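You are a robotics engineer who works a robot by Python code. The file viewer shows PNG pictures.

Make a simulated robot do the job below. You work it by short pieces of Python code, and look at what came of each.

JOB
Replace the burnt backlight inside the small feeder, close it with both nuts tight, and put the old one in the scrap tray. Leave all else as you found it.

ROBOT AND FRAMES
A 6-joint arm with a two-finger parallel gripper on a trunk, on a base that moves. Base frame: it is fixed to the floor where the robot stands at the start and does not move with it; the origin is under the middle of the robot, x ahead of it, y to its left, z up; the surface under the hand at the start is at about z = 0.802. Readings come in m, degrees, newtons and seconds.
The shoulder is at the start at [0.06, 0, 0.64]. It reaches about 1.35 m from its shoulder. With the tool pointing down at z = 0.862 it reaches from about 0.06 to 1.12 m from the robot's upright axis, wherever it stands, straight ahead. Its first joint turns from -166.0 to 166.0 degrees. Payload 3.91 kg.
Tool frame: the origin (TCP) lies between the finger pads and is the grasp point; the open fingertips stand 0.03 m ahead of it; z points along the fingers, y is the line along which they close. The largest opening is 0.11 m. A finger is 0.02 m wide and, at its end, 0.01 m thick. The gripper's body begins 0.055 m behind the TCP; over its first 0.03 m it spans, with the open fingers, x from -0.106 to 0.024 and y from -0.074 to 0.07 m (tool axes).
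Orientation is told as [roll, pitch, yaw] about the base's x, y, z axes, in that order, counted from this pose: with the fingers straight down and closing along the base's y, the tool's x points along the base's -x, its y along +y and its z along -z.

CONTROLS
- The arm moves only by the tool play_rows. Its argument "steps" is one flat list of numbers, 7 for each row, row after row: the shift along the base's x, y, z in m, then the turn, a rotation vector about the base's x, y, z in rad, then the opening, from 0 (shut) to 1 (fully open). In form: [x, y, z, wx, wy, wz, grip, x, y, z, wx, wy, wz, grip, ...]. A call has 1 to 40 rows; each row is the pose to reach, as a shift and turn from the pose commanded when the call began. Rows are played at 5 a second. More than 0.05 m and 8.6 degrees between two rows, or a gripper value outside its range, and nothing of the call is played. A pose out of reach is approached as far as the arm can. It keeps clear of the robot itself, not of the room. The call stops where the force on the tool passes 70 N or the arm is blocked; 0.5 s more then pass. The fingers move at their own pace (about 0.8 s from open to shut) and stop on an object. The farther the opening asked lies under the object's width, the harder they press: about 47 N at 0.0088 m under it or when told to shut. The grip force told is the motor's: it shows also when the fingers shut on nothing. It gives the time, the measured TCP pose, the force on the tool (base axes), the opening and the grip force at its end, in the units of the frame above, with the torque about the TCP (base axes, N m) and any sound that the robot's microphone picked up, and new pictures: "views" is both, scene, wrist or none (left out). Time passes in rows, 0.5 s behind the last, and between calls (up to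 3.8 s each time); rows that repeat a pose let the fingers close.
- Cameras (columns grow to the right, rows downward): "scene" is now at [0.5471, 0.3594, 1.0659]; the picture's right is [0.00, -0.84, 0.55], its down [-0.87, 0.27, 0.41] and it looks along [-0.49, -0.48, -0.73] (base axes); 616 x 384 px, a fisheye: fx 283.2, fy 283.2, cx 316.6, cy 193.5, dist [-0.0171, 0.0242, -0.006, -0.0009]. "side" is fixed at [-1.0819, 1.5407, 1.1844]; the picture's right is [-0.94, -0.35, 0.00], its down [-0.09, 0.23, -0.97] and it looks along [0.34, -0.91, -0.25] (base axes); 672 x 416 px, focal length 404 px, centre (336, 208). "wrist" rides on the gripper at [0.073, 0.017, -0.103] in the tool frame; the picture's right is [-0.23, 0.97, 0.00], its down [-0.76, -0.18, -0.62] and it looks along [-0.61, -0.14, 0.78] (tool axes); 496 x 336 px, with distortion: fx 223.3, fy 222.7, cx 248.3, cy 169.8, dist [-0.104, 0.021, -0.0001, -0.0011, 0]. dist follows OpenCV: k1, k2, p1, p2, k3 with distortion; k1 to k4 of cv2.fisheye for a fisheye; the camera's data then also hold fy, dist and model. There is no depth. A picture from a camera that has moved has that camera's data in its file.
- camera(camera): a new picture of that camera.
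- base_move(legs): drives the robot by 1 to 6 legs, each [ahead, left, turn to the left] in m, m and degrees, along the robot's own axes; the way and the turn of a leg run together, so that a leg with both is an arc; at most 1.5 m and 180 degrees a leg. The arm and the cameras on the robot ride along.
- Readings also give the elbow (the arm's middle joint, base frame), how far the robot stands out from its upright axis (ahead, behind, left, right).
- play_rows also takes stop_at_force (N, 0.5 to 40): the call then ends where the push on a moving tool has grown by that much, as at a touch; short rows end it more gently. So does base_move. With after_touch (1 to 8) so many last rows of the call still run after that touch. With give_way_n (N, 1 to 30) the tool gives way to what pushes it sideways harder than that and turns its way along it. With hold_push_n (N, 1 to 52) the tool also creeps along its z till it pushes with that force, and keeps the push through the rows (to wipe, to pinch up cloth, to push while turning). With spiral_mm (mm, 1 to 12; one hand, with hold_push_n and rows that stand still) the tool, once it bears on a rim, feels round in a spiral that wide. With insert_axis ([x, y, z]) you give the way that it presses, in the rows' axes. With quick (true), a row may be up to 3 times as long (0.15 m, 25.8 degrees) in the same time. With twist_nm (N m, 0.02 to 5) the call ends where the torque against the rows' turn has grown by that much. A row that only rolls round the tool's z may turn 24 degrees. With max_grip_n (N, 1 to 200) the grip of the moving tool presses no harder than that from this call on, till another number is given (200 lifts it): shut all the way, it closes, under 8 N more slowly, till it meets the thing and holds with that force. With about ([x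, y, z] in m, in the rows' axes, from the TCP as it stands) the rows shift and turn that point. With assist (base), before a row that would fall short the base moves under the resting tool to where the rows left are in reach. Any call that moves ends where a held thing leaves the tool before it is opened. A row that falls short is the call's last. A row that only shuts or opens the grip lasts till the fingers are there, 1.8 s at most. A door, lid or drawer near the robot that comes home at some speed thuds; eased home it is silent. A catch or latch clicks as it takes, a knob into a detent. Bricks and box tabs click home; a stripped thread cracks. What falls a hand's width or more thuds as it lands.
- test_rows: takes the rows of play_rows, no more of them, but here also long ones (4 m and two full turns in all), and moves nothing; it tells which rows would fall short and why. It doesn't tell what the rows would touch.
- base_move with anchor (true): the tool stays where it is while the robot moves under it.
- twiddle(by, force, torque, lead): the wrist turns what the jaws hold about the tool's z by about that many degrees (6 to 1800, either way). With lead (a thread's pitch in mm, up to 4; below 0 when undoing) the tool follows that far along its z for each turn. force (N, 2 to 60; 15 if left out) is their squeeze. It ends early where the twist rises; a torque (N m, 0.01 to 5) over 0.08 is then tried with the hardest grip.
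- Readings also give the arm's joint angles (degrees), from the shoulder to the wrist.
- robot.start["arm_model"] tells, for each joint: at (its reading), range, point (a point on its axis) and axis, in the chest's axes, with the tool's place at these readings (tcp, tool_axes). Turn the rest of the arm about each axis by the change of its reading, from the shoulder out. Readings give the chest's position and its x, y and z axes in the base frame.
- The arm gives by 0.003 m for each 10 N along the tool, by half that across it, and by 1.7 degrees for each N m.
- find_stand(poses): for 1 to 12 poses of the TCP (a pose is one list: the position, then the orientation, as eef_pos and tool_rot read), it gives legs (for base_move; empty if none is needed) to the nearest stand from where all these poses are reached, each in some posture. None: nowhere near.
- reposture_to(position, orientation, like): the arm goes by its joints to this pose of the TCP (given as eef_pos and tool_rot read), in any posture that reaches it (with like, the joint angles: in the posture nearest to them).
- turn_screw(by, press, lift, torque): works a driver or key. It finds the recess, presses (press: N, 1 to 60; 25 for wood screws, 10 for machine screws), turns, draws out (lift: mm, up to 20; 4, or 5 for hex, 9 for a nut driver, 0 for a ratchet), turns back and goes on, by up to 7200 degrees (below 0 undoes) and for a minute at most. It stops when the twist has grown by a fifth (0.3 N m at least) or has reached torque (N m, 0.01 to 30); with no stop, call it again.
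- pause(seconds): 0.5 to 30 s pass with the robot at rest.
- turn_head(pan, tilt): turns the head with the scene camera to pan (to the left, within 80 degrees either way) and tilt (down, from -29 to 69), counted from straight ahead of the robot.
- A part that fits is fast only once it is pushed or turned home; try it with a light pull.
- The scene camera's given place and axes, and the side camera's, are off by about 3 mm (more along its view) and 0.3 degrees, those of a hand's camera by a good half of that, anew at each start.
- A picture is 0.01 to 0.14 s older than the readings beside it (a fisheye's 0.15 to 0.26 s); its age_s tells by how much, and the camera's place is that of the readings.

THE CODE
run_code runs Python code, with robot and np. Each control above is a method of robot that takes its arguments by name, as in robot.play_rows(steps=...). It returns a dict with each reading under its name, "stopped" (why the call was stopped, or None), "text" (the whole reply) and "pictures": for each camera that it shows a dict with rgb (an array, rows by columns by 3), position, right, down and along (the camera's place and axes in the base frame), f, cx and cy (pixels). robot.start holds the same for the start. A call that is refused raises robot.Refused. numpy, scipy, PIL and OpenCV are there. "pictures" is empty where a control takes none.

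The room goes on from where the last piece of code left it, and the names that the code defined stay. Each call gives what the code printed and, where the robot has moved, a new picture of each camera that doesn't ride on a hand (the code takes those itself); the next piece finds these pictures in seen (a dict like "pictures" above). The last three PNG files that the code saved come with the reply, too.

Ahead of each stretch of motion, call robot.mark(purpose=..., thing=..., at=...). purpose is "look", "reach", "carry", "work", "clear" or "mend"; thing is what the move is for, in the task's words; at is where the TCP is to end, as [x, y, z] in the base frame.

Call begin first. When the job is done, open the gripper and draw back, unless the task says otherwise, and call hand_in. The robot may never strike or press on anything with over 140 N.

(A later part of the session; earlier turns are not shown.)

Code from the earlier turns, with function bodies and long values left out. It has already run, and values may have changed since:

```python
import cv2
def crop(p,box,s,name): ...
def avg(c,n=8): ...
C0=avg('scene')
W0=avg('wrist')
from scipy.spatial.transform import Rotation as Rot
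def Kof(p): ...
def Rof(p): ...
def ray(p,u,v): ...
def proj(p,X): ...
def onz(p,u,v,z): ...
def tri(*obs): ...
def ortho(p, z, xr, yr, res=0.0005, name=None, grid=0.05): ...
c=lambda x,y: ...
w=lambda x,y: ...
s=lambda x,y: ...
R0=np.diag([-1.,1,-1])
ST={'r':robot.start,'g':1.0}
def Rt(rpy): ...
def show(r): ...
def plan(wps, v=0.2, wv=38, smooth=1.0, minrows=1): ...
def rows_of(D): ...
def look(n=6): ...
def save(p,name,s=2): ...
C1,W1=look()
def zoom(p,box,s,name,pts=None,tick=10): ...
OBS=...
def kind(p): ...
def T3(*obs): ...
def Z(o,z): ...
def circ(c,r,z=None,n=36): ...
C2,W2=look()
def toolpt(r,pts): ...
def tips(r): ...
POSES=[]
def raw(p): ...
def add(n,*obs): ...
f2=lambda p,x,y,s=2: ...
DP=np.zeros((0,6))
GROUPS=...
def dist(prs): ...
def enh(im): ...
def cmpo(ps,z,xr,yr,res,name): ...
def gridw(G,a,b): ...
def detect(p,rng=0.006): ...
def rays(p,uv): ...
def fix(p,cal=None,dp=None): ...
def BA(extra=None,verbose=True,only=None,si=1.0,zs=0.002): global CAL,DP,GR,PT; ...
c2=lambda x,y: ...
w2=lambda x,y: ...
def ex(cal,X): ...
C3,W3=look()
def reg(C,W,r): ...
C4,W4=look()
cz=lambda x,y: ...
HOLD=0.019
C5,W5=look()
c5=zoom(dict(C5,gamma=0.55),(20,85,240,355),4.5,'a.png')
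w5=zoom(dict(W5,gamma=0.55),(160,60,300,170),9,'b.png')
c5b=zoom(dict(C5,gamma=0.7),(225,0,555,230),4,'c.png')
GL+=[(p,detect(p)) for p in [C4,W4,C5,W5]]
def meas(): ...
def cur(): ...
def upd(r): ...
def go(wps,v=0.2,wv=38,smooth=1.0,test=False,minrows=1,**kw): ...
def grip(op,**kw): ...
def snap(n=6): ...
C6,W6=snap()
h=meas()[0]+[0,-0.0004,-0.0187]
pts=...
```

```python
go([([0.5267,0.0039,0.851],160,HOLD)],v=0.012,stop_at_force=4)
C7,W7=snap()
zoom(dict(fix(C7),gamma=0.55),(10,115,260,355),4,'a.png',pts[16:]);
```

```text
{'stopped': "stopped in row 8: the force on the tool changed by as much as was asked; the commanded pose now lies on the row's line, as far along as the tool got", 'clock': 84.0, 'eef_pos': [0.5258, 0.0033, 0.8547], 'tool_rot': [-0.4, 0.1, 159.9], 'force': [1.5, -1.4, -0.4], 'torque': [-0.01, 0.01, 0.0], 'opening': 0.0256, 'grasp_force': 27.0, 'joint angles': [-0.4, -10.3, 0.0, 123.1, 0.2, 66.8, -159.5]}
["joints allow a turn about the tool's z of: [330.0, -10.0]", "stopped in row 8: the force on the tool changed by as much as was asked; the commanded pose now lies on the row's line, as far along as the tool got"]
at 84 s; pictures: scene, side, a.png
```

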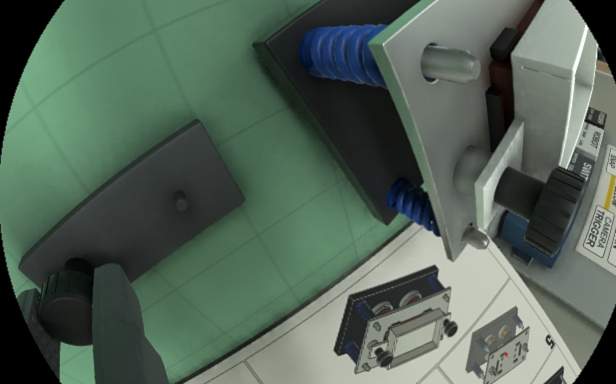

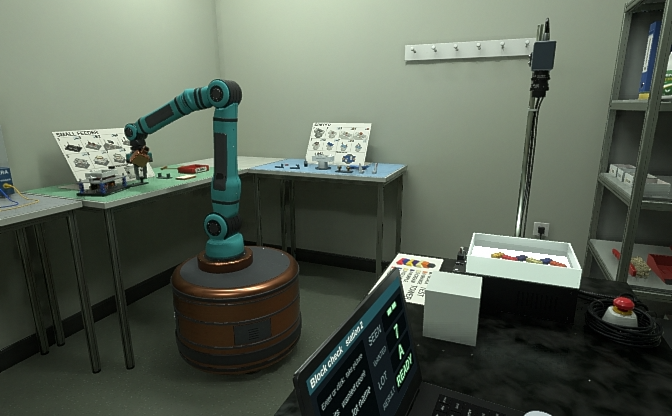

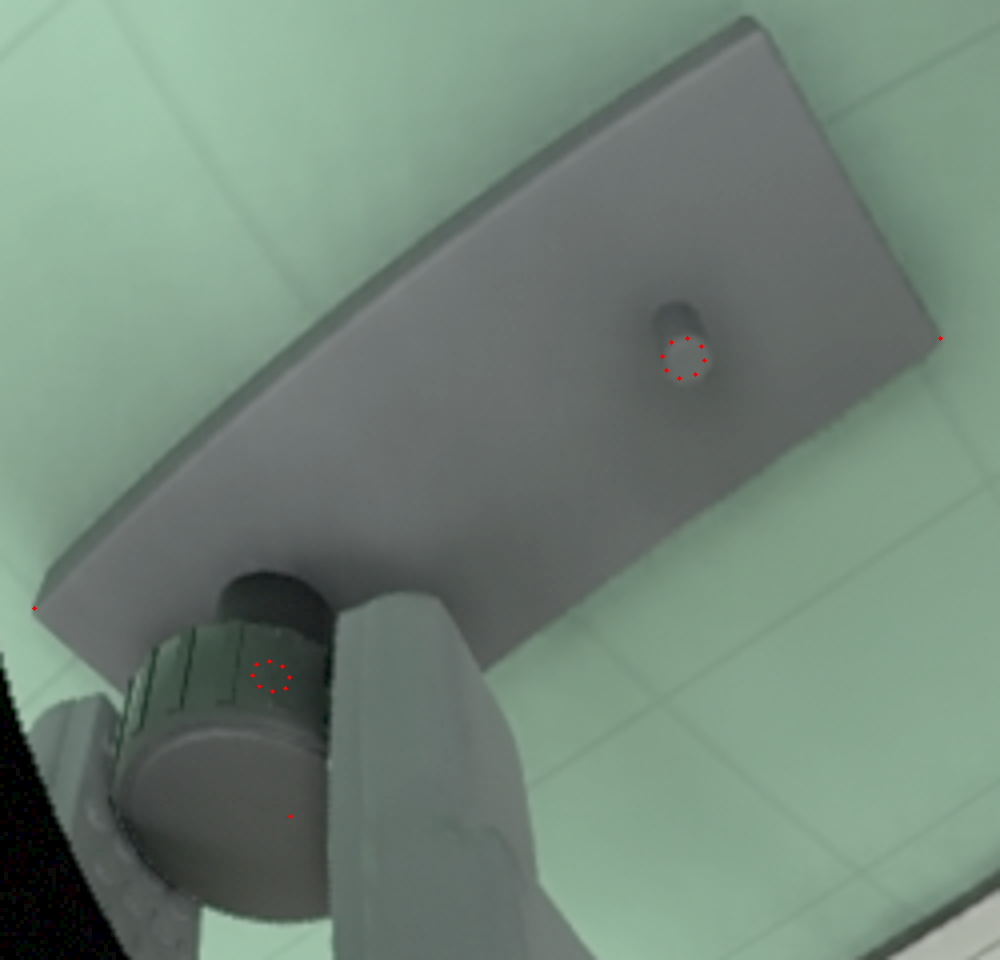

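```python
PINA=meas()[0].copy()
robot.mark(purpose='clear',thing='left nut on its pin',at=[0.526,0.0035,0.90])
grip(0.04)
robot.mark(purpose='reach',thing='right nut of the feeder',at=[0.5476,0.149,0.9303])
go([([0.526,0.0035,0.90],160,0.04,0.12),([0.53,0.03,0.96],148,0.04),([0.5476,0.149,0.965],107,0.04),([0.5476,0.149,0.9303],105,0.038,0.06)])
C8,W8=snap()
pts=np.r_[circ(PT['nB'],0.013),[PT[k] for k in ['t1','t2','t3','t4','p3','b2','b3']]]
c8=zoom(dict(fix(C8),gamma=0.6),(0,120,230,384),4.5,'a.png',pts)
w8=zoom(dict(fix(W8),gamma=0.6),(170,70,340,200),7.5,'b.png',pts)
save(W8,'c.png')
```

```text
{'stopped': None, 'clock': 84.5, 'eef_pos': [0.5254, 0.005, 0.8543], 'tool_rot': [-0.3, 0.0, 159.9], 'force': [0.2, 0.1, -0.4], 'torque': [0.0, -0.03, -0.03], 'opening': 0.0408, 'grasp_force': 0.0, 'joint angles': [-0.4, -10.2, 0.0, 123.0, 0.2, 66.8, -159.5]}
['mean force: [0.08, -0.16, -0.11]', "joints allow a turn about the tool's z of: [330.0, -10.0]"]
{'stopped': None, 'clock': 87.7, 'eef_pos': [0.5484, 0.1491, 0.9315], 'tool_rot': [0.2, 0.1, 104.9], 'force': [-0.6, 0.3, 0.3], 'torque': [0.02, 0.02, 0.05], 'opening': 0.0376, 'grasp_force': 0.1, 'joint angles': [-17.0, -7.5, 0.0, 112.5, -0.2, 75.1, -87.9]}
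["joints allow a turn about the tool's z of: [260.0, -80.0]"]
at 88 s; pictures: scene, side, a.png, b.png, c.png
```

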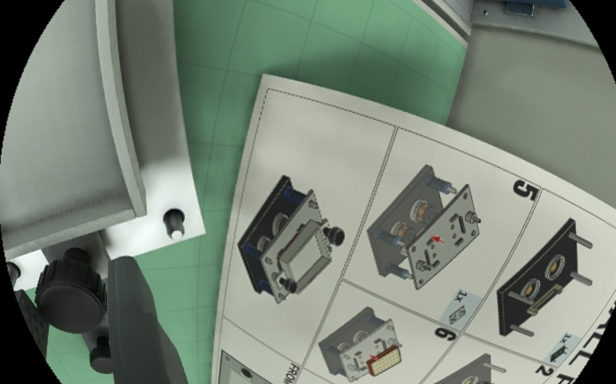

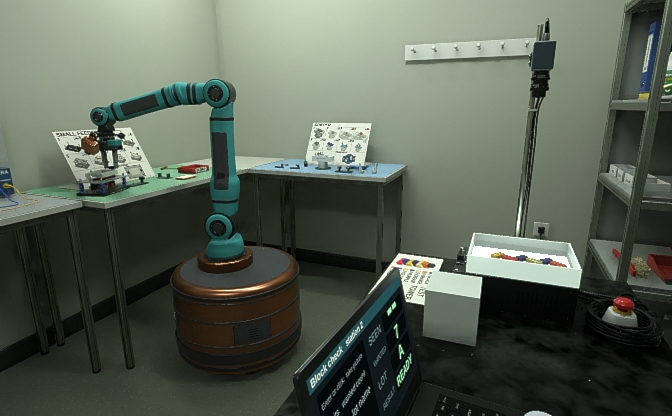

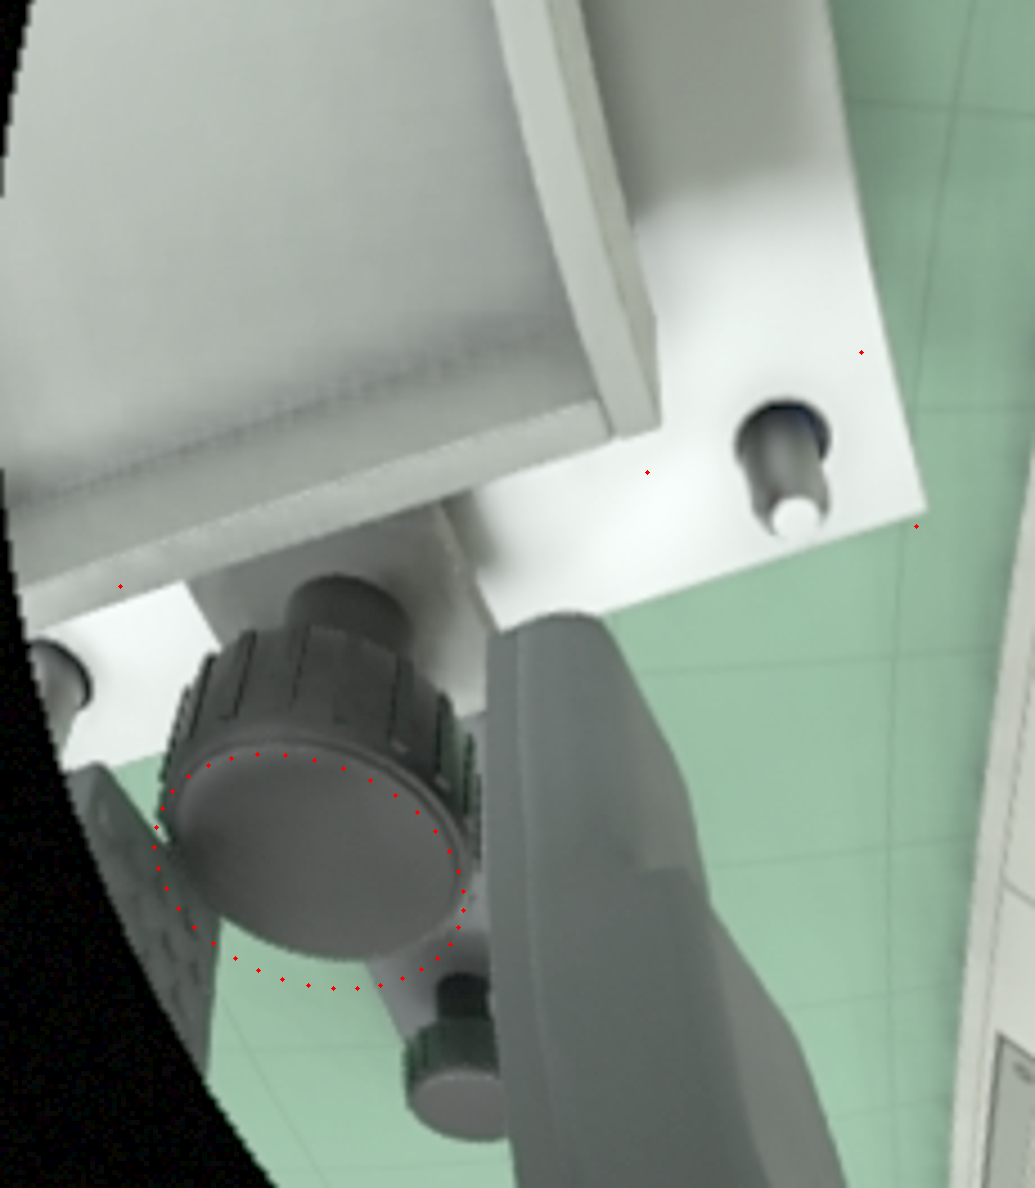

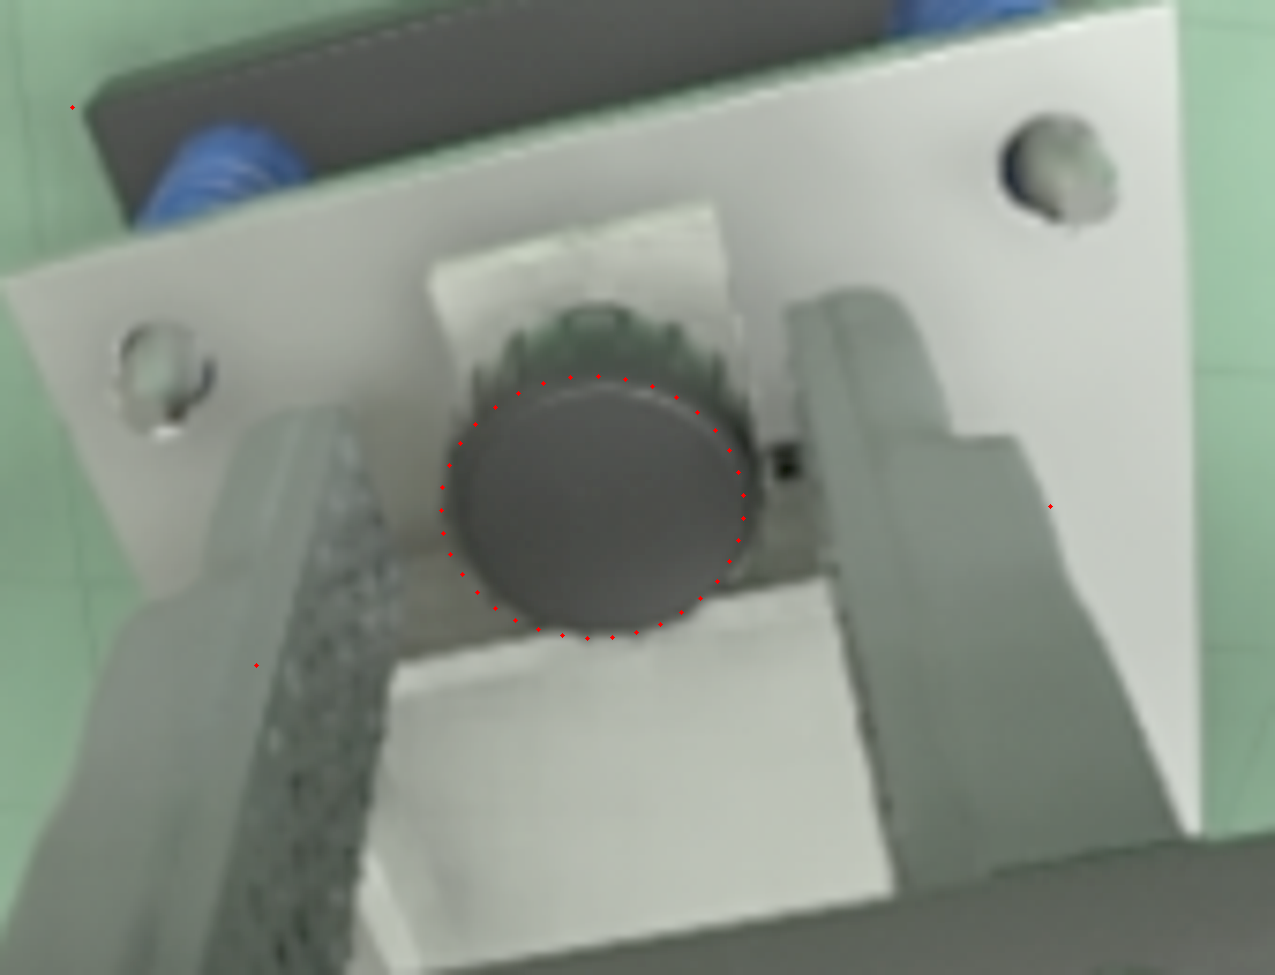

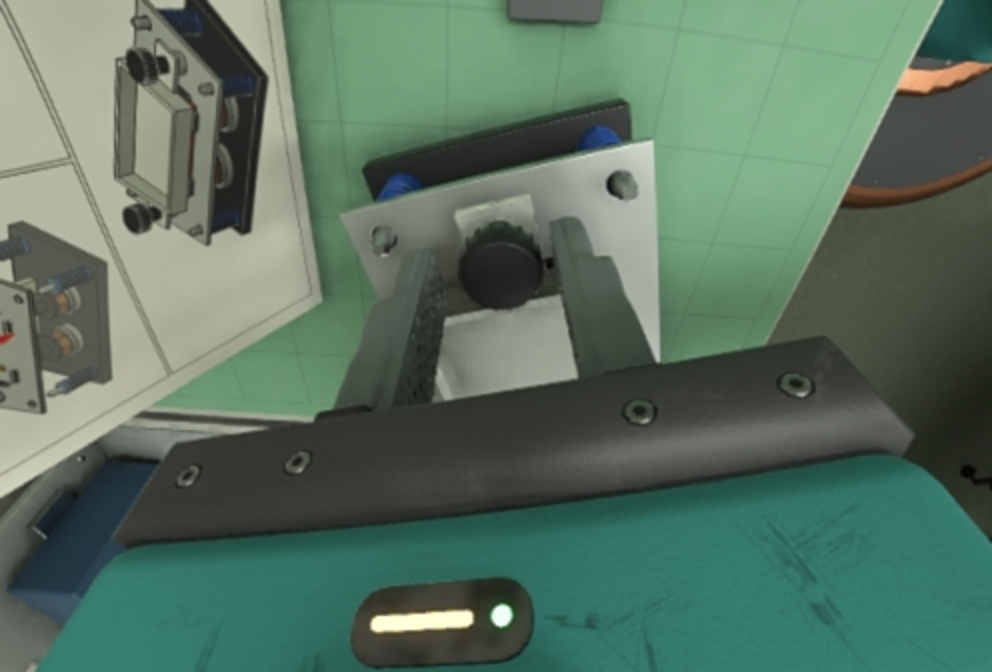

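```python
nb=T3(c8(317,848),w8(604,508)); print(nb, nb[0]-meas()[0])
print('p3',T3(c8(927,510),w8(0,277)))
d=nb[0]-meas()[0]; d[2]=min(0,d[2]+0.021)
print(d)
if np.linalg.norm(d)>0.0012: go([(cur()[0]+d,105,0.038)],v=0.05)
robot.mark(purpose='work',thing='undo the right nut',at=[float(x) for x in cur()[0]])
r=upd(robot.twiddle(by=-1800,force=20,torque=1.0,lead=-1.0)); ST['g']=r['opening']/0.11
C9,W9=snap(); r9=r
c9=zoom(dict(fix(C9),gamma=0.6),(0,120,230,384),4.5,'a.png',pts)
w9=zoom(dict(fix(W9),gamma=0.6),(170,70,340,200),7.5,'b.png',pts)
```

```text
(array([0.5472, 0.1503, 0.9071]), [0.001, 0.001]) [-0.0012  0.0012 -0.0244]
p3 (array([0.6117, 0.1488, 0.8632]), [0.0007, 0.0007])
[-0.0012  0.0012 -0.0034]
{'stopped': None, 'clock': 88.7, 'eef_pos': [0.5475, 0.1487, 0.9263], 'tool_rot': [0.2, 0.1, 105.0], 'force': [-0.5, -0.7, -0.3], 'torque': [-0.02, -0.03, 0.01], 'opening': 0.0376, 'grasp_force': 0.0, 'joint angles': [-17.2, -7.6, 0.0, 112.9, -0.2, 74.7, -87.8]}
["joints allow a turn about the tool's z of: [260.0, -80.0]"]
{'stopped': 'the grip shut on nothing', 'clock': 107.7, 'eef_pos': [0.5635, 0.1504, 0.9306], 'tool_rot': [0.7, 0.9, -170.4], 'force': [0.3, -0.8, -0.5], 'torque': [-0.03, -0.01, 0.01], 'opening': 0.0, 'grasp_force': 0.0, 'joint angles': [-17.0, -6.5, 0.0, 111.6, -0.9, 74.0, -172.4]}
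['mean force: [0.44, 0.35, -0.08]', 'fingers rolled: -61.0', 'strokes: 2', 'stopped: the grip shut on nothing']
at 108 s; pictures: scene, side, a.png, b.png
```

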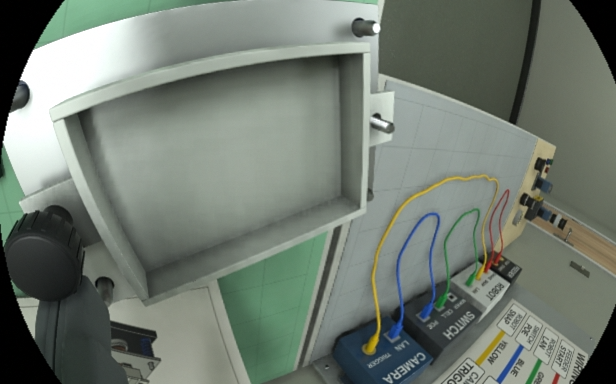

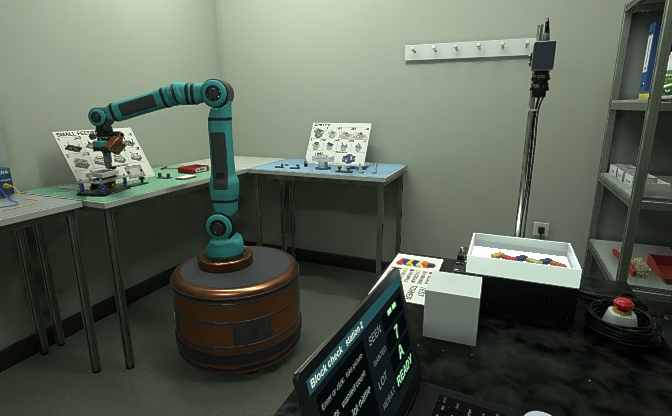

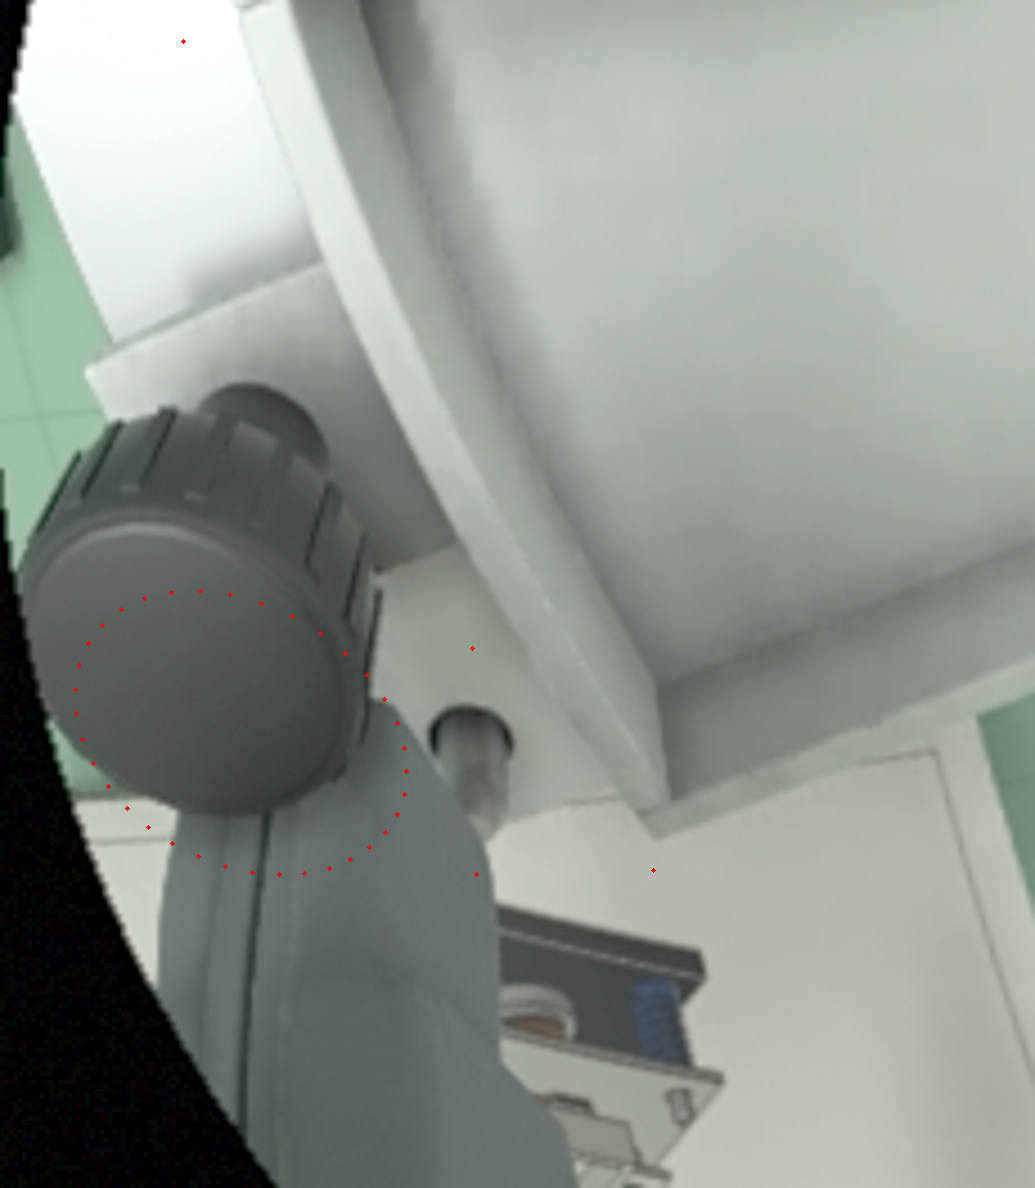

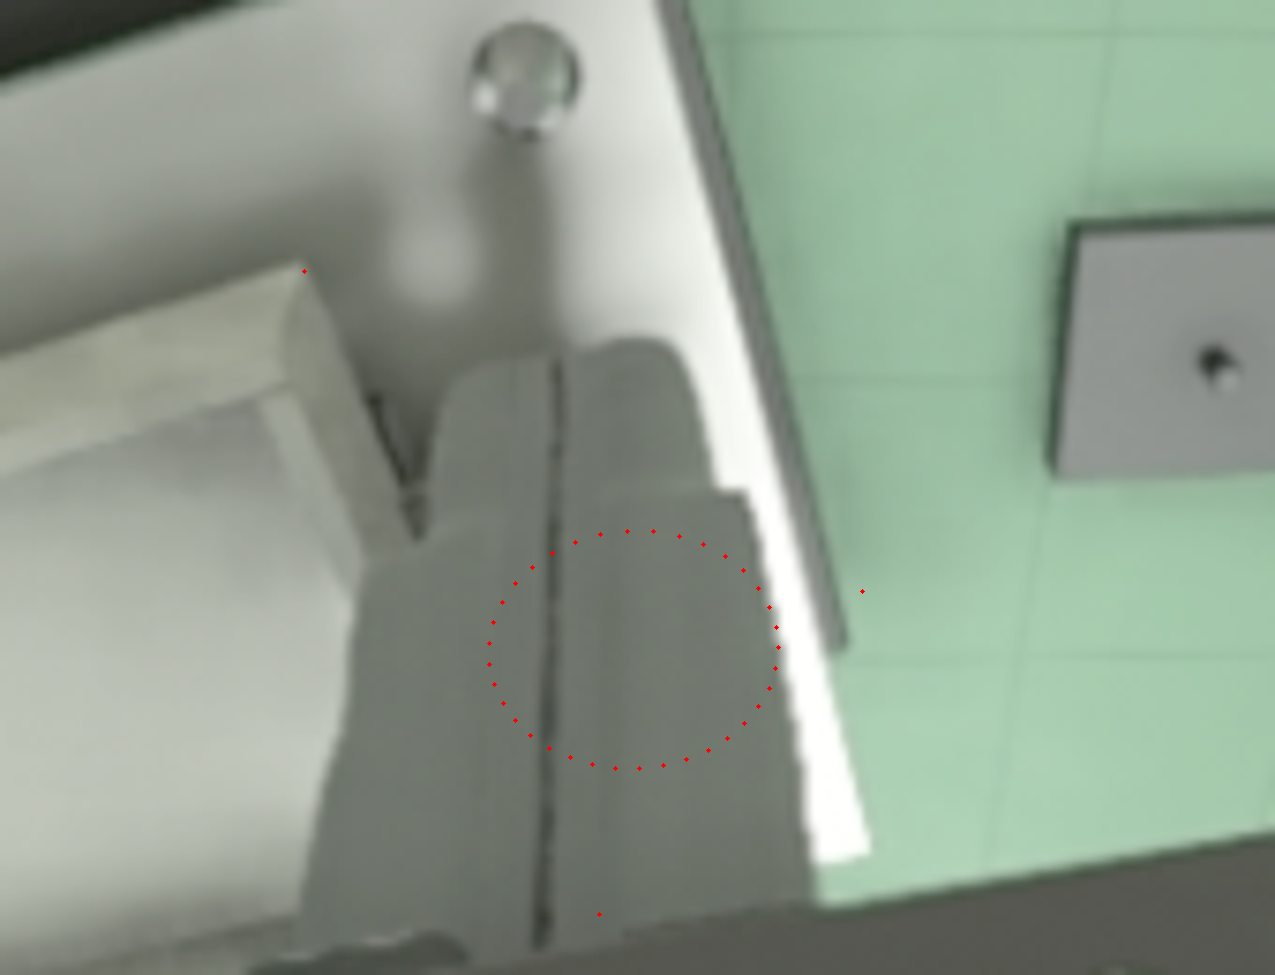

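```python
print(r9['text'])
pts=np.r_[circ(PT['nB'],0.013),[PT[k] for k in ['t1','t2','t3','t4','p1','p4','p3','b2','b3','pp2','pp3','pin2','post1','sheetBL','greyc']]]
c9=zoom(dict(fix(C9),gamma=0.7),(0,0,420,384),3,'a.png',pts)
w9=zoom(dict(fix(W9),gamma=0.7),(60,0,420,230),3.5,'b.png',pts)
S9=avg('side'); zoom(S9,(50,105,170,215),9,'c.png');
```

```text
clock: 107.7
eef_pos: [0.5635, 0.1504, 0.9306]
tool_rot: [0.7, 0.9, -170.4]
force: [0.3, -0.8, -0.5]
mean force: [0.44, 0.35, -0.08]
torque: [-0.03, -0.01, 0.01]
opening: 0.0
grasp_force: 0.0
joint angles: [-17.0, -6.5, 0.0, 111.6, -0.9, 74.0, -172.4]
elbow: [0.038, -0.0024, 1.2315]
robot x, y, heading: [-0.0012, -0.0002, 0.1]
stands out: [0.662, 0.305, 0.305, 0.305]
chest position: [0.0615, -0.0001, 0.6389]
chest axes: [[1.0, 0.0, -0.0024], [0.0, 1.0, -0.0004], [0.0024, 0.0004, 1.0]]
head pan, tilt: [-33.0, 29.3]
fingers rolled: -61.0
strokes: 2
stopped: the grip shut on nothing
at 108 s; pictures: a.png, b.png, c.png
```

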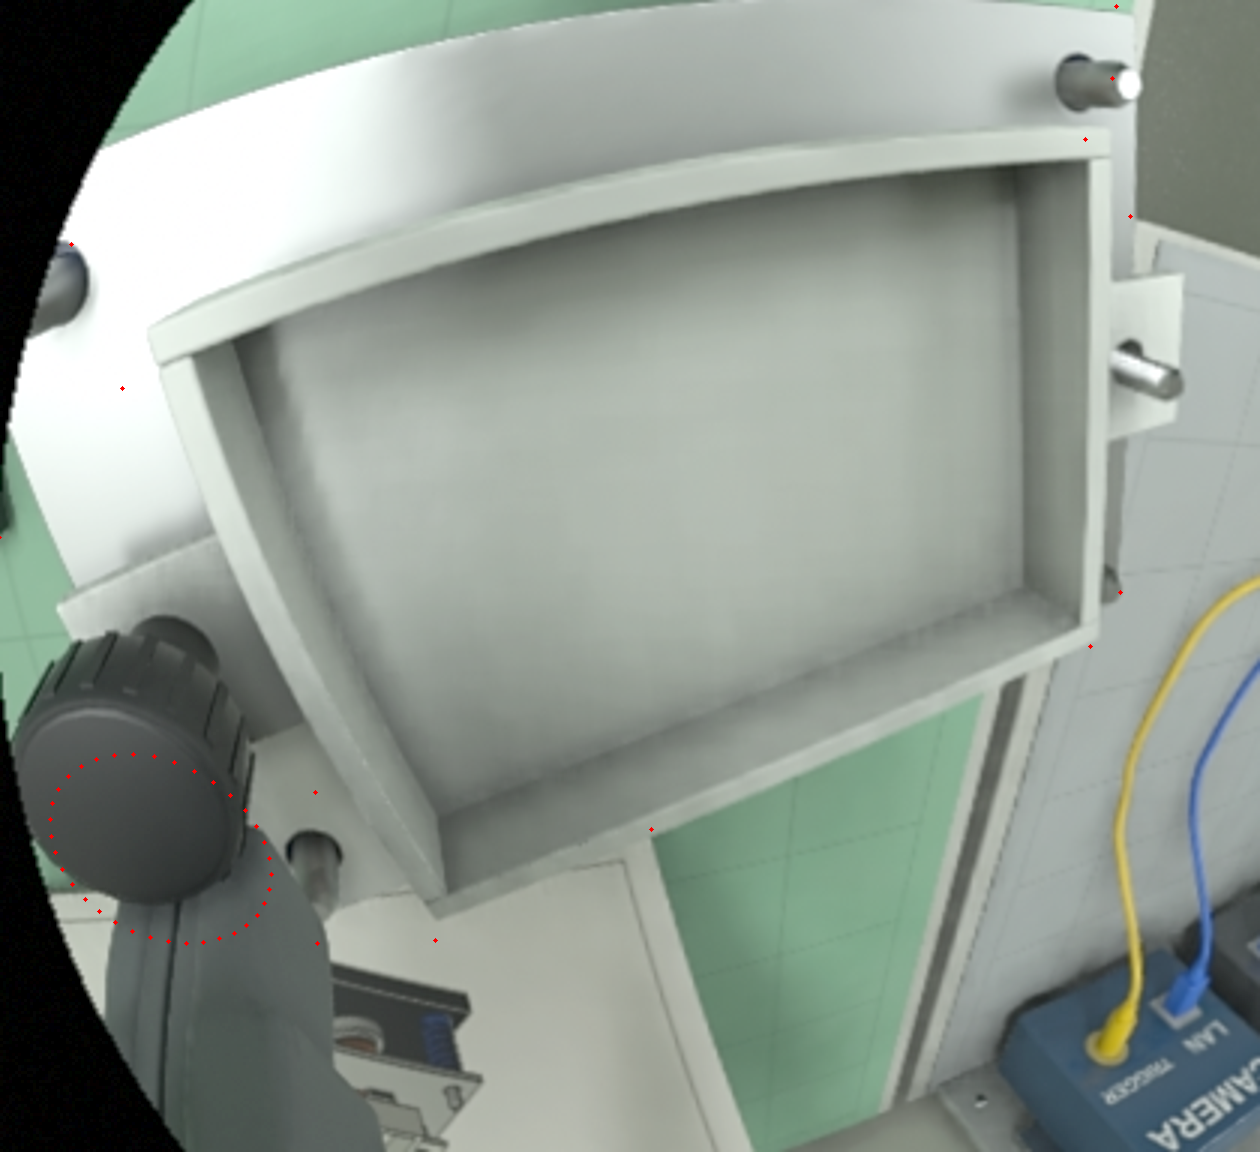

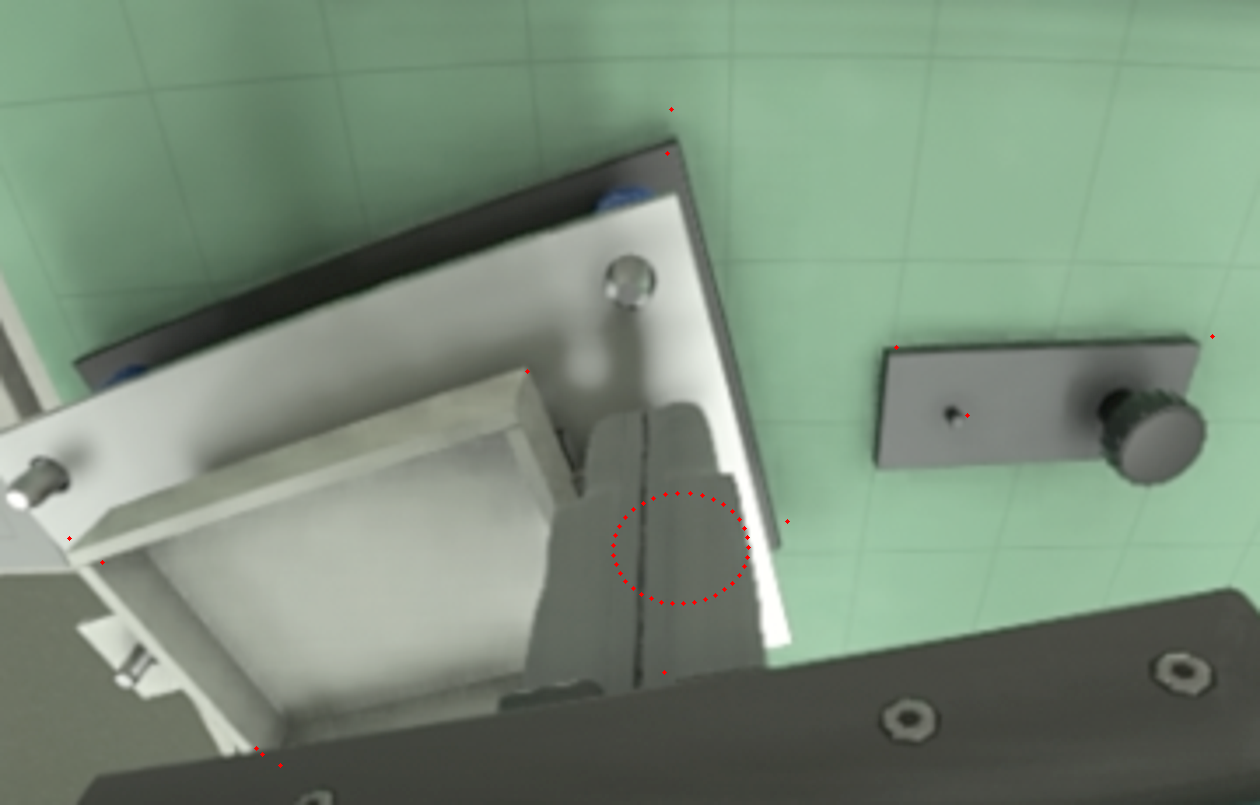

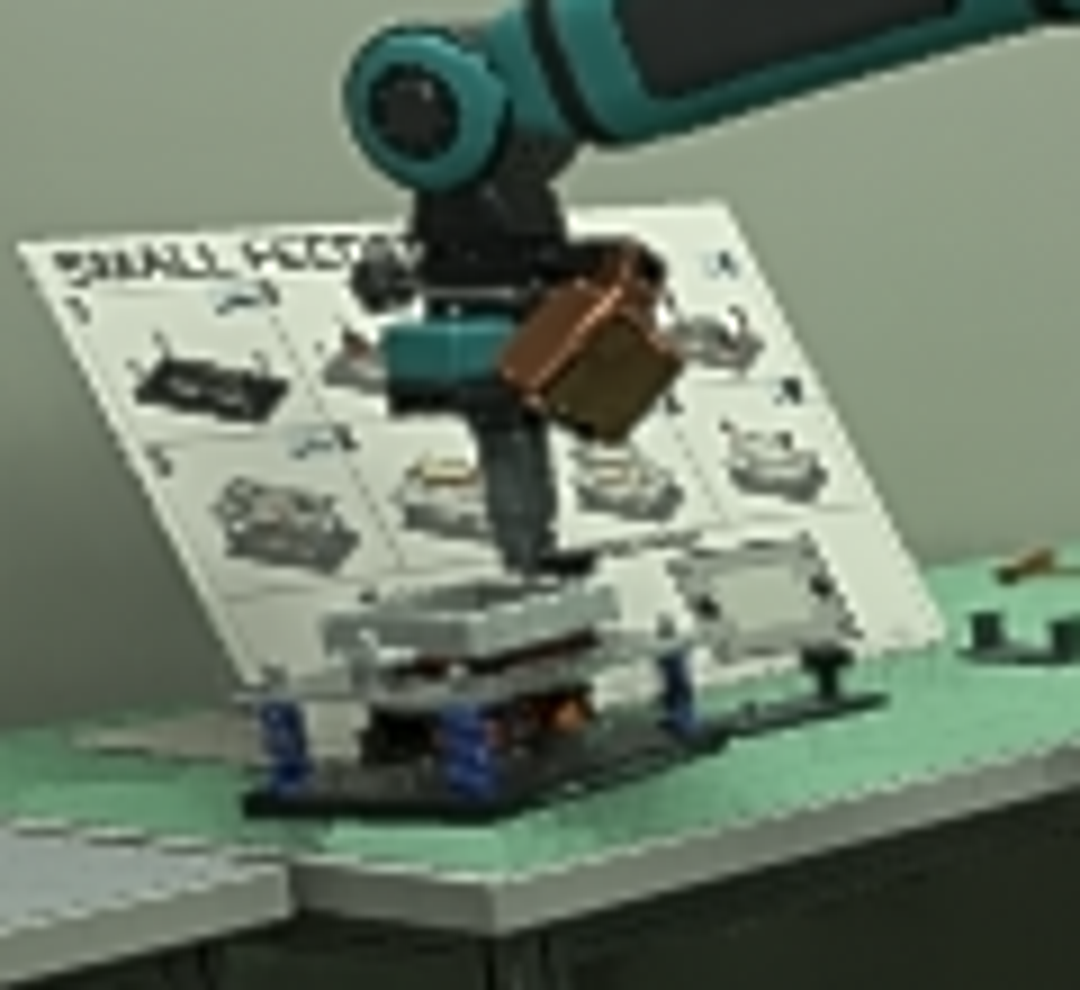

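```python
OBS['b2']=[c5b(77,160),f2(W8,629,106)]
add('b3',w8(84,108))
add('pp2',w9(1199,344)); add('pp3',w9(888,353)); add('pin2',w9(959,421)); add('sheetBL',c9(650,836))
add('t1n',c9(1109,128),w9(69,564)); add('t3n',c9(438,918),w9(517,404))
OBS['t1n']=[c9(1109,128)]
add('t4n',c9(1098,640),w9(69,564))
add('studAn',c9(1174,383),w9(123,683))
add('post3n',c9(325,910),w9(630,283))
add('nB8',c8(317,848),w8(604,508)); add('p3_8',c8(927,510),w8(0,277)); add('post3_8',c8(795,515),w8(141,378))
GL+=[(p,detect(p)) for p in [C8,W8,C9,W9]]
print([len(l) for p,l in GL])
BA(ex,zs=0.001,only=['nA','nB','nB8','p3','p3_8','post3_8','post3n','t3','t3n','t4','t4n','studAn','pp2','pp3','pin1','pin2','held5','b2','b3','sheetBL'])
print('nut B',Z(c9(118,803),0.909),'t2',Z(c9(148,330),0.897),PT['t2'],'t1',Z(c9(1109,128),0.897),PT['t1'])
print('b3',Z(w9(678,142),0.815),'b2',Z(w9(781,546),0.815),'b4',Z(w9(75,364),0.815),PT['b4'])
```

```text
[52, 36, 50, 26, 34, 22, 7, 17, 23, 47, 30, 28, 16, 54]
cost 585.053063961875 589 grid [ 0.4252  0.2881 -0.042   0.0518  0.051   0.8007] 0.000805125078469291 [0.14, 0.29, 0.14, 0.73, 0.16, 0.26, 0.03, 0.05, 0.06, 0.13, 0.41, 0.25, 0.23, 0.17]
[[ 0.17 -3.83 -2.12  0.38 -0.2  -0.19  0.18 -0.4   1.06 -0.41  0.01]
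 [-1.27  1.54 -2.67  0.01  0.29 -0.2   1.48 -2.45 -1.07  0.21 -0.2 ]
 [-0.    0.    0.   -0.   -0.   -0.   -0.   -0.    0.   -0.   -0.  ]]
[[ 0.04 -0.15  1.28  0.05 -0.05 -0.17]
 [ 0.13 -0.23 -1.36  0.05 -0.33 -0.06]
 [-0.7  -0.13  2.6   0.   -0.16 -0.14]
 [-0.    0.   -0.   -0.    0.    0.  ]
 [-0.28  0.48  0.23 -0.07  0.09  0.02]
 [-0.17  0.11 -0.13  0.03  0.19 -0.15]
 [-0.   -0.   -0.   -0.   -0.   -0.  ]
 [-0.   -0.    0.   -0.   -0.   -0.  ]
 [ 0.46  1.2  -0.33 -0.44 -0.2   0.07]
 [ 1.48 -0.69 -0.27 -0.45 -0.18  0.2 ]]
nA [0.5079 0.2914 0.9094] [0.3 0.3 0.8] [0.5, 0.2, 1.3, 0.8, 0.1]
nB [0.5467 0.1495 0.9103] [0.5 0.5 0.8] [1.4, 2.3, 0.3]
t3 [0.5802 0.1751 0.8969] [0.4 0.7 0.9] [0.1, 0.2, 0.2]
t4 [0.5518 0.2827 0.8971] [0.3 0.3 0.8] [0.9, 0.4, 0.6, 1.4, 0.7]
p3 [0.6108 0.1466 0.8647] [0.5 1.2 0.9] [0.7, 0.9]
sheetBL [0.654  0.2301 0.806 ] [0.5 0.5 1. ] [1.1, 0.4, 0.5, 0.2, 3.1]
pp2 [ 0.5458 -0.0183  0.807 ] [0.6 0.6 0.9] [0.2, 0.9, 0.9, 0.3, 1.0]
pp3 [0.5461 0.0817 0.8069] [0.5 0.5 0.9] [0.3, 1.2, 0.3]
pin1 [0.5263 0.0034 0.8151] [0.5 0.6 0.9] [0.0, 0.1]
pin2 [0.5264 0.0596 0.8152] [0.5 0.5 0.9] [0.2, 0.5, 0.2]
held5 [ 0.5275 -0.0017  0.877 ] [0.5 0.6 0.8] [0.4, 1.2]
b2 [0.4904 0.1131 0.8163] [0.4 0.5 1.1] [0.4, 1.6]
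b3 [0.6133 0.1453 0.8161] [0.6 0.5 1.1] [0.6, 1.1, 0.3]
t3n [0.5763 0.1765 0.8979] [0.4 0.4 0.8] [0.4, 1.3]
t4n [0.5493 0.28   0.8997] [0.5 0.8 1. ] [0.8, 2.0]
studAn [0.5082 0.2899 0.8935] [0.4 1.3 1.3] [0.6, 2.7]
post3n [0.5915 0.155  0.8778] [0.4 0.4 0.8] [0.2, 0.3]
nB8 [0.5482 0.1513 0.9069] [0.5 0.5 0.8] [0.5, 2.3]
p3_8 [0.6129 0.1494 0.863 ] [0.5 0.5 0.9] [0.5, 1.4]
post3_8 [0.596  0.1565 0.8727] [0.4 0.5 0.9] [0.4, 1.2]
nut B [0.5419 0.1459 0.909 ] t2 [0.4996 0.1571 0.897 ] [0.5027 0.1544 0.8969] t1 [0.4736 0.2631 0.897 ] [0.4744 0.2619 0.8967]
b3 [0.6085 0.1425 0.815 ] b2 [0.4834 0.1134 0.815 ] b4 [0.5656 0.3244 0.815 ] [0.5652 0.3284 0.8161]
at 108 s; pictures: none, as the robot has not moved
```

```python
for i in range(3):
    r=robot.camera(camera='scene'); print(r['text'][:200], r['pictures']['scene']['position'], r['pictures']['scene']['age_s'])
print(C9['position'],C8['position'])
C10,W10=look()
def shift(a,b,box):
    x0,y0,x1,y1=box; A=a['rgb'][y0:y1,x0:x1].mean(2).astype(np.float32); B=b['rgb'][y0:y1,x0:x1].mean(2).astype(np.float32)
    M=np.eye(2,3,dtype=np.float32); return cv2.findTransformECC(A,B,M,cv2.MOTION_TRANSLATION)[1][:,2]
print(shift(C9,C10,(20,60,200,250)),shift(W9,W10,(100,20,400,110)))
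# finger position in the fisheye across pictures with the same opening
print('finger',shift(C4,C5,(40,280,130,370)),shift(C4,C6,(40,280,130,370)),shift(C4,C7,(40,280,130,370)))
print('body in wrist',[shift(W0,W,(130,215,420,330)) for W in [W1,W2,W5,W8,W9]])
for C,W in [(C0,W0),(C1,W1),(C2,W2),(C3,W3),(C4,W4),(C5,W5),(C6,W6),(C7,W7),(C8,W8),(C9,W9)]:
    r=POSES[C['pid']]; R=Rt(r['tool_rot']).as_matrix()@R0
    print(R.T@(C['position']-r['eef_pos']),R.T@C['along'],R.T@(W['position']-r['eef_pos']),R.T@W['along'], Rof(W)@(C['position']-W['position']))
```

```text
taken [0.4914 0.1891 0.982 ] 0.227
taken [0.4914 0.1891 0.982 ] 0.227
taken [0.4914 0.1891 0.982 ] 0.227
[0.4914 0.1891 0.982 ] [0.5804 0.2225 0.9841]
[ 0.0018 -0.0017] [-0.0032  0.0019]
finger [ 0.2311 -1.134 ] [ 0.3008 -0.9719] [ 0.191  -1.1129]
body in wrist [array([0.005, 0.037], dtype=float32), array([0.0373, 0.0742], dtype=float32), array([ 0.0306, -0.0711], dtype=float32), array([0.0106, 0.1539], dtype=float32), array([-0.076 , -0.1154], dtype=float32)]
[-0.0629 -0.049  -0.0534] [ 0.4876 -0.4723  0.7344] [ 0.0734  0.0173 -0.1021] [-0.6095 -0.1412  0.7801] [-0.0335  0.085   0.1304]
[-0.0627 -0.049  -0.054 ] [ 0.4895 -0.4751  0.7312] [ 0.0717  0.0175 -0.1028] [-0.6051 -0.1417  0.7834] [-0.0342  0.084   0.129 ]
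[-0.0636 -0.0498 -0.0538] [ 0.4887 -0.4754  0.7315] [ 0.0724  0.0164 -0.1017] [-0.6062 -0.142   0.7825] [-0.0334  0.0856  0.1293]
[-0.0634 -0.0496 -0.0532] [ 0.4879 -0.476   0.7316] [ 0.0719  0.0162 -0.1014] [-0.6063 -0.1405  0.7827] [-0.0336  0.0848  0.129 ]
[-0.0636 -0.0503 -0.0544] [ 0.4885 -0.475   0.7319] [ 0.073   0.0168 -0.1031] [-0.6066 -0.1425  0.7821] [-0.0342  0.0855  0.1305]
[-0.0627 -0.048  -0.0542] [ 0.4879 -0.4759  0.7318] [ 0.0727  0.018  -0.1022] [-0.6072 -0.1409  0.782 ] [-0.0337  0.0848  0.129 ]
[-0.0635 -0.0487 -0.0541] [ 0.4871 -0.4753  0.7326] [ 0.0717  0.0178 -0.1015] [-0.6088 -0.1414  0.7806] [-0.0341  0.085   0.1288]
[-0.0637 -0.0501 -0.054 ] [ 0.4898 -0.4731  0.7323] [ 0.072   0.0156 -0.102 ] [-0.6053 -0.141   0.7834] [-0.0331  0.0853  0.129 ]
[-0.0626 -0.0496 -0.0529] [ 0.4888 -0.4754  0.7315] [ 0.0723  0.018  -0.1019] [-0.6069 -0.1397  0.7825] [-0.0356  0.0842  0.1297]
[-0.0638 -0.0495 -0.053 ] [ 0.4889 -0.4749  0.7317] [ 0.071   0.0151 -0.101 ] [-0.6082 -0.1433  0.7807] [-0.0323  0.0839  0.1287]
at 108 s; pictures: none, as the robot has not moved
```

```python
prs=[(C0,W0),(C1,W1),(C2,W2),(C3,W3),(C4,W4),(C5,W5),(C6,W6),(C7,W7),(C8,W8),(C9,W9)]
def Rm(p): U,_,V=np.linalg.svd(Rof(p)); return (U@V).T
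HE=[]
for k in (0,1):
    ts=[];qs=[]
    for pr in prs:
        r=POSES[pr[0]['pid']]; R=Rt(r['tool_rot']).as_matrix()@R0
        ts.append(R.T@(pr[k]['position']-r['eef_pos'])); qs.append(R.T@Rm(pr[k]))
    HE.append((np.mean(ts,0),Rot.from_matrix(np.array(qs)).mean().as_matrix()))
def rigid(C,W):
    r=POSES[C['pid']]
    R=Rot.from_matrix(np.array([Rt(r['tool_rot']).as_matrix()@R0,Rm(C)@HE[0][1].T,Rm(W)@HE[1][1].T])).mean().as_matrix()
    t=np.mean([r['eef_pos'],C['position']-R@HE[0][0],W['position']-R@HE[1][0]],0)
    for p,(ht,hR) in zip((C,W),HE):
        p['position']=t+R@ht; p['right'],p['down'],p['along']=(R@hR).T
    POSES[C['pid']]={'eef_pos':t,'tool_rot':Rot.from_matrix(R@R0).as_euler('xyz',degrees=True)}
for C,W in prs: rigid(C,W)
def snap(n=5):
    C,W=look(n); reg(C,W,ST['r']); rigid(C,W); print('tcp est',POSES[-1]); return C,W
_fix=fix
def fix(p,cal=None,dp=None):
    try: q=raw(p)
    except Exception: return _fix(p,cal,dp)
    o=_fix(q,cal,dp)
    if 'gamma' in p: o['gamma']=p['gamma']
    return o
r2=dict(POSES[2],opening=0.04)
OBS['nB']=[o for o in OBS['nB'] if o[0]['rgb'] is not W0['rgb']]
BA(ex,zs=0.001)
print([p['eef_pos'] for p in POSES])
print('nut B',Z(c9(118,803),0.909),'t2',Z(c9(148,330),0.897),PT['t2'],'t1',Z(c9(1109,128),0.897),PT['t1'])
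print('b3',Z(w9(678,142),0.815),'b2',Z(w9(781,546),0.815),'b4',Z(w9(75,364),0.815),PT['b4'])
```

```text
cost 357.7903105455197 587 grid [ 0.4259  0.2883 -0.0421  0.0516  0.0509  0.8013] 0.0007189544663259474 [0.09, 0.19, 0.14, 0.4, 0.23, 0.28, 0.09, 0.09, 0.1, 0.13, 0.16, 0.2, 0.12, 0.14]
[[ 0.08 -3.7  -2.35  0.31 -0.32 -0.25  0.28 -0.1   0.63 -0.23 -0.11]
 [-1.11  0.95 -0.87  0.22  0.18 -0.2   0.81 -1.62 -0.8   0.02  0.08]
 [-0.   -0.    0.    0.   -0.    0.    0.    0.    0.    0.   -0.  ]]
[[ 0.09 -0.09  0.23  0.08 -0.13 -0.15]
 [ 0.39 -0.38 -1.04  0.01 -0.18 -0.06]
 [-0.54 -0.12  2.06 -0.03 -0.15 -0.09]
 [-0.   -0.   -0.   -0.    0.   -0.  ]
 [-0.42  0.38 -0.05 -0.01  0.06  0.11]
 [-0.03 -0.01  0.03  0.1   0.21 -0.1 ]
 [ 0.   -0.    0.   -0.    0.    0.  ]
 [ 0.    0.   -0.   -0.    0.    0.  ]
 [ 0.1   1.23  0.23 -0.46 -0.1   0.09]
 [ 0.66 -0.32 -0.51 -0.14 -0.06  0.02]]
nA [0.508  0.2914 0.9093] [0.3 0.3 0.7] [0.4, 0.4, 1.7, 0.6, 0.3]
nB [0.5476 0.1507 0.9102] [0.4 0.6 0.8] [1.1, 0.2]
t1 [0.4747 0.2621 0.8969] [0.3 0.3 0.7] [0.9, 0.8, 0.3, 0.8, 1.3]
t2 [0.5029 0.155  0.8972] [0.4 0.7 0.8] [0.5, 0.2, 0.4]
t3 [0.58   0.1755 0.8971] [0.4 0.7 0.8] [0.1, 0.3, 0.2]
t4 [0.5518 0.2829 0.8973] [0.3 0.3 0.7] [0.6, 0.5, 0.7, 0.8, 0.8]
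p1 [0.4437 0.2921 0.865 ] [0.4 0.3 0.8] [0.6, 0.1, 0.4, 1.1, 0.5]
p4 [0.5635 0.3245 0.865 ] [0.3 0.3 0.8] [1.4, 1.3, 0.3, 0.6, 0.6, 0.1]
b1 [0.4413 0.2946 0.8159] [0.5 0.4 1. ] [0.3, 2.1, 1.1, 0.4]
b4 [0.5651 0.3282 0.8159] [0.3 0.3 1. ] [0.5, 1.2, 0.1, 0.5]
post4 [0.5537 0.3075 0.8777] [0.3 0.6 1.4] [0.4, 0.7, 0.2]
post1 [0.4605 0.2825 0.8778] [0.7 0.8 1.5] [0.4, 0.3]
h4 [0.5538 0.3076 0.8651] [0.3 0.3 0.8] [0.2, 0.4, 0.1, 1.9, 0.3, 0.4]
h1 [0.4604 0.2823 0.865 ] [0.3 0.3 0.8] [0.5, 0.2, 1.3, 2.0, 0.6]
p3 [0.6105 0.1471 0.8649] [0.5 1.3 0.8] [0.8, 1.1]
ear1 [0.4906 0.2984 0.8776] [0.6 0.9 1.7] [0.2, 0.1]
ear2 [0.5181 0.3061 0.8776] [0.4 0.8 1.7] [0.3, 0.2]
sheetBL [0.6534 0.2307 0.8072] [0.5 0.4 0.9] [1.2, 0.7, 0.2, 0.3, 1.8]
matc [0.3644 0.3572 0.798 ] [1.3 0.6 1.9] [0.5, 0.7]
greyc [0.479  0.3741 0.7949] [0.6 0.6 1.9] [1.2, 0.9, 1.1, 2.1]
pp1 [ 0.5066 -0.0177  0.8073] [0.5 0.6 0.8] [0.5, 0.9, 0.3, 0.3]
pp2 [ 0.5458 -0.0175  0.8075] [0.5 0.6 0.8] [0.1, 0.9, 0.7, 0.2, 0.9]
fA [0.4886 0.2756 0.906 ] [0.4 0.3 0.7] [0.7, 1.2]
fB [0.5244 0.3045 0.9054] [0.3 0.3 0.7] [0.4, 1.3]
pp3 [0.546  0.0821 0.8074] [0.4 0.4 0.8] [0.3, 1.0, 0.3]
pin1 [0.5264 0.004  0.8155] [0.5 0.5 0.8] [0.1, 0.1]
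pin2 [0.5264 0.06   0.8155] [0.4 0.4 0.8] [0.1, 0.4, 0.2]
held5 [ 0.5277 -0.0013  0.877 ] [0.5 0.5 0.7] [0.4, 1.2]
b2 [0.4905 0.1137 0.8161] [0.4 0.4 1. ] [0.3, 1.0]
b3 [0.6138 0.1459 0.8159] [0.5 0.5 0.9] [0.6, 1.1, 0.1]
t3n [0.5762 0.177  0.8971] [0.4 0.4 0.8] [0.3, 0.5]
t4n [0.5492 0.2813 0.8997] [0.4 0.5 0.8] [0.1, 0.1]
studAn [0.5079 0.2923 0.8934] [0.4 0.7 0.9] [0.4, 0.7]
post3n [0.5912 0.1555 0.8767] [0.4 0.5 0.8] [0.6, 1.2]
nB8 [0.5473 0.1513 0.9077] [0.4 0.4 0.8] [0.1, 0.2]
p3_8 [0.612  0.1494 0.8638] [0.4 0.4 0.8] [0.0, 0.1]
post3_8 [0.5951 0.1565 0.8734] [0.4 0.4 0.8] [0.2, 0.5]
[array([0.4835, 0.4084, 1.0125]), array([0.5031, 0.2918, 0.9858]), array([0.5068, 0.2901, 0.9356]), array([0.5085, 0.2914, 0.9349]), array([0.5092, 0.2908, 0.9371]), array([ 0.5279, -0.002 ,  0.896 ]), array([0.5268, 0.0039, 0.8657]), array([0.5259, 0.0039, 0.8548]), array([0.5482, 0.1488, 0.9312]), array([0.5628, 0.151 , 0.93  ])]
nut B [0.5409 0.1471 0.909 ] t2 [0.4986 0.1584 0.897 ] [0.5029 0.155  0.8972] t1 [0.4727 0.2653 0.897 ] [0.4747 0.2621 0.8969]
b3 [0.6081 0.1423 0.815 ] b2 [0.4834 0.1137 0.815 ] b4 [0.5658 0.3249 0.815 ] [0.5651 0.3282 0.8159]
at 108 s; pictures: none, as the robot has not moved
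```

```python
robot.mark(purpose='mend',thing='grip the right nut anew',at=[0.541,0.1472,0.9305])
p,e=cur(); print(p,e)
go([([0.565,0.1505,0.947],186,0.02,0.06),([0.541,0.1472,0.947],100,0.04),([0.541,0.1472,0.9308],100,0.038,0.04)])
```

```text
[0.5635 0.1504 0.9306] [  0.7   0.9 189.6]
{'stopped': None, 'clock': 111.4, 'eef_pos': [0.5411, 0.1476, 0.9307], 'tool_rot': [0.2, 0.0, 99.9], 'force': [0.3, 0.4, 0.0], 'torque': [-0.01, 0.0, -0.01], 'opening': 0.0383, 'grasp_force': 0.1, 'joint angles': [-17.1, -8.4, 0.0, 113.2, -0.1, 75.2, -82.7]}
["joints allow a turn about the tool's z of: [250.0, -90.0]"]
at 111 s; pictures: scene, side
```

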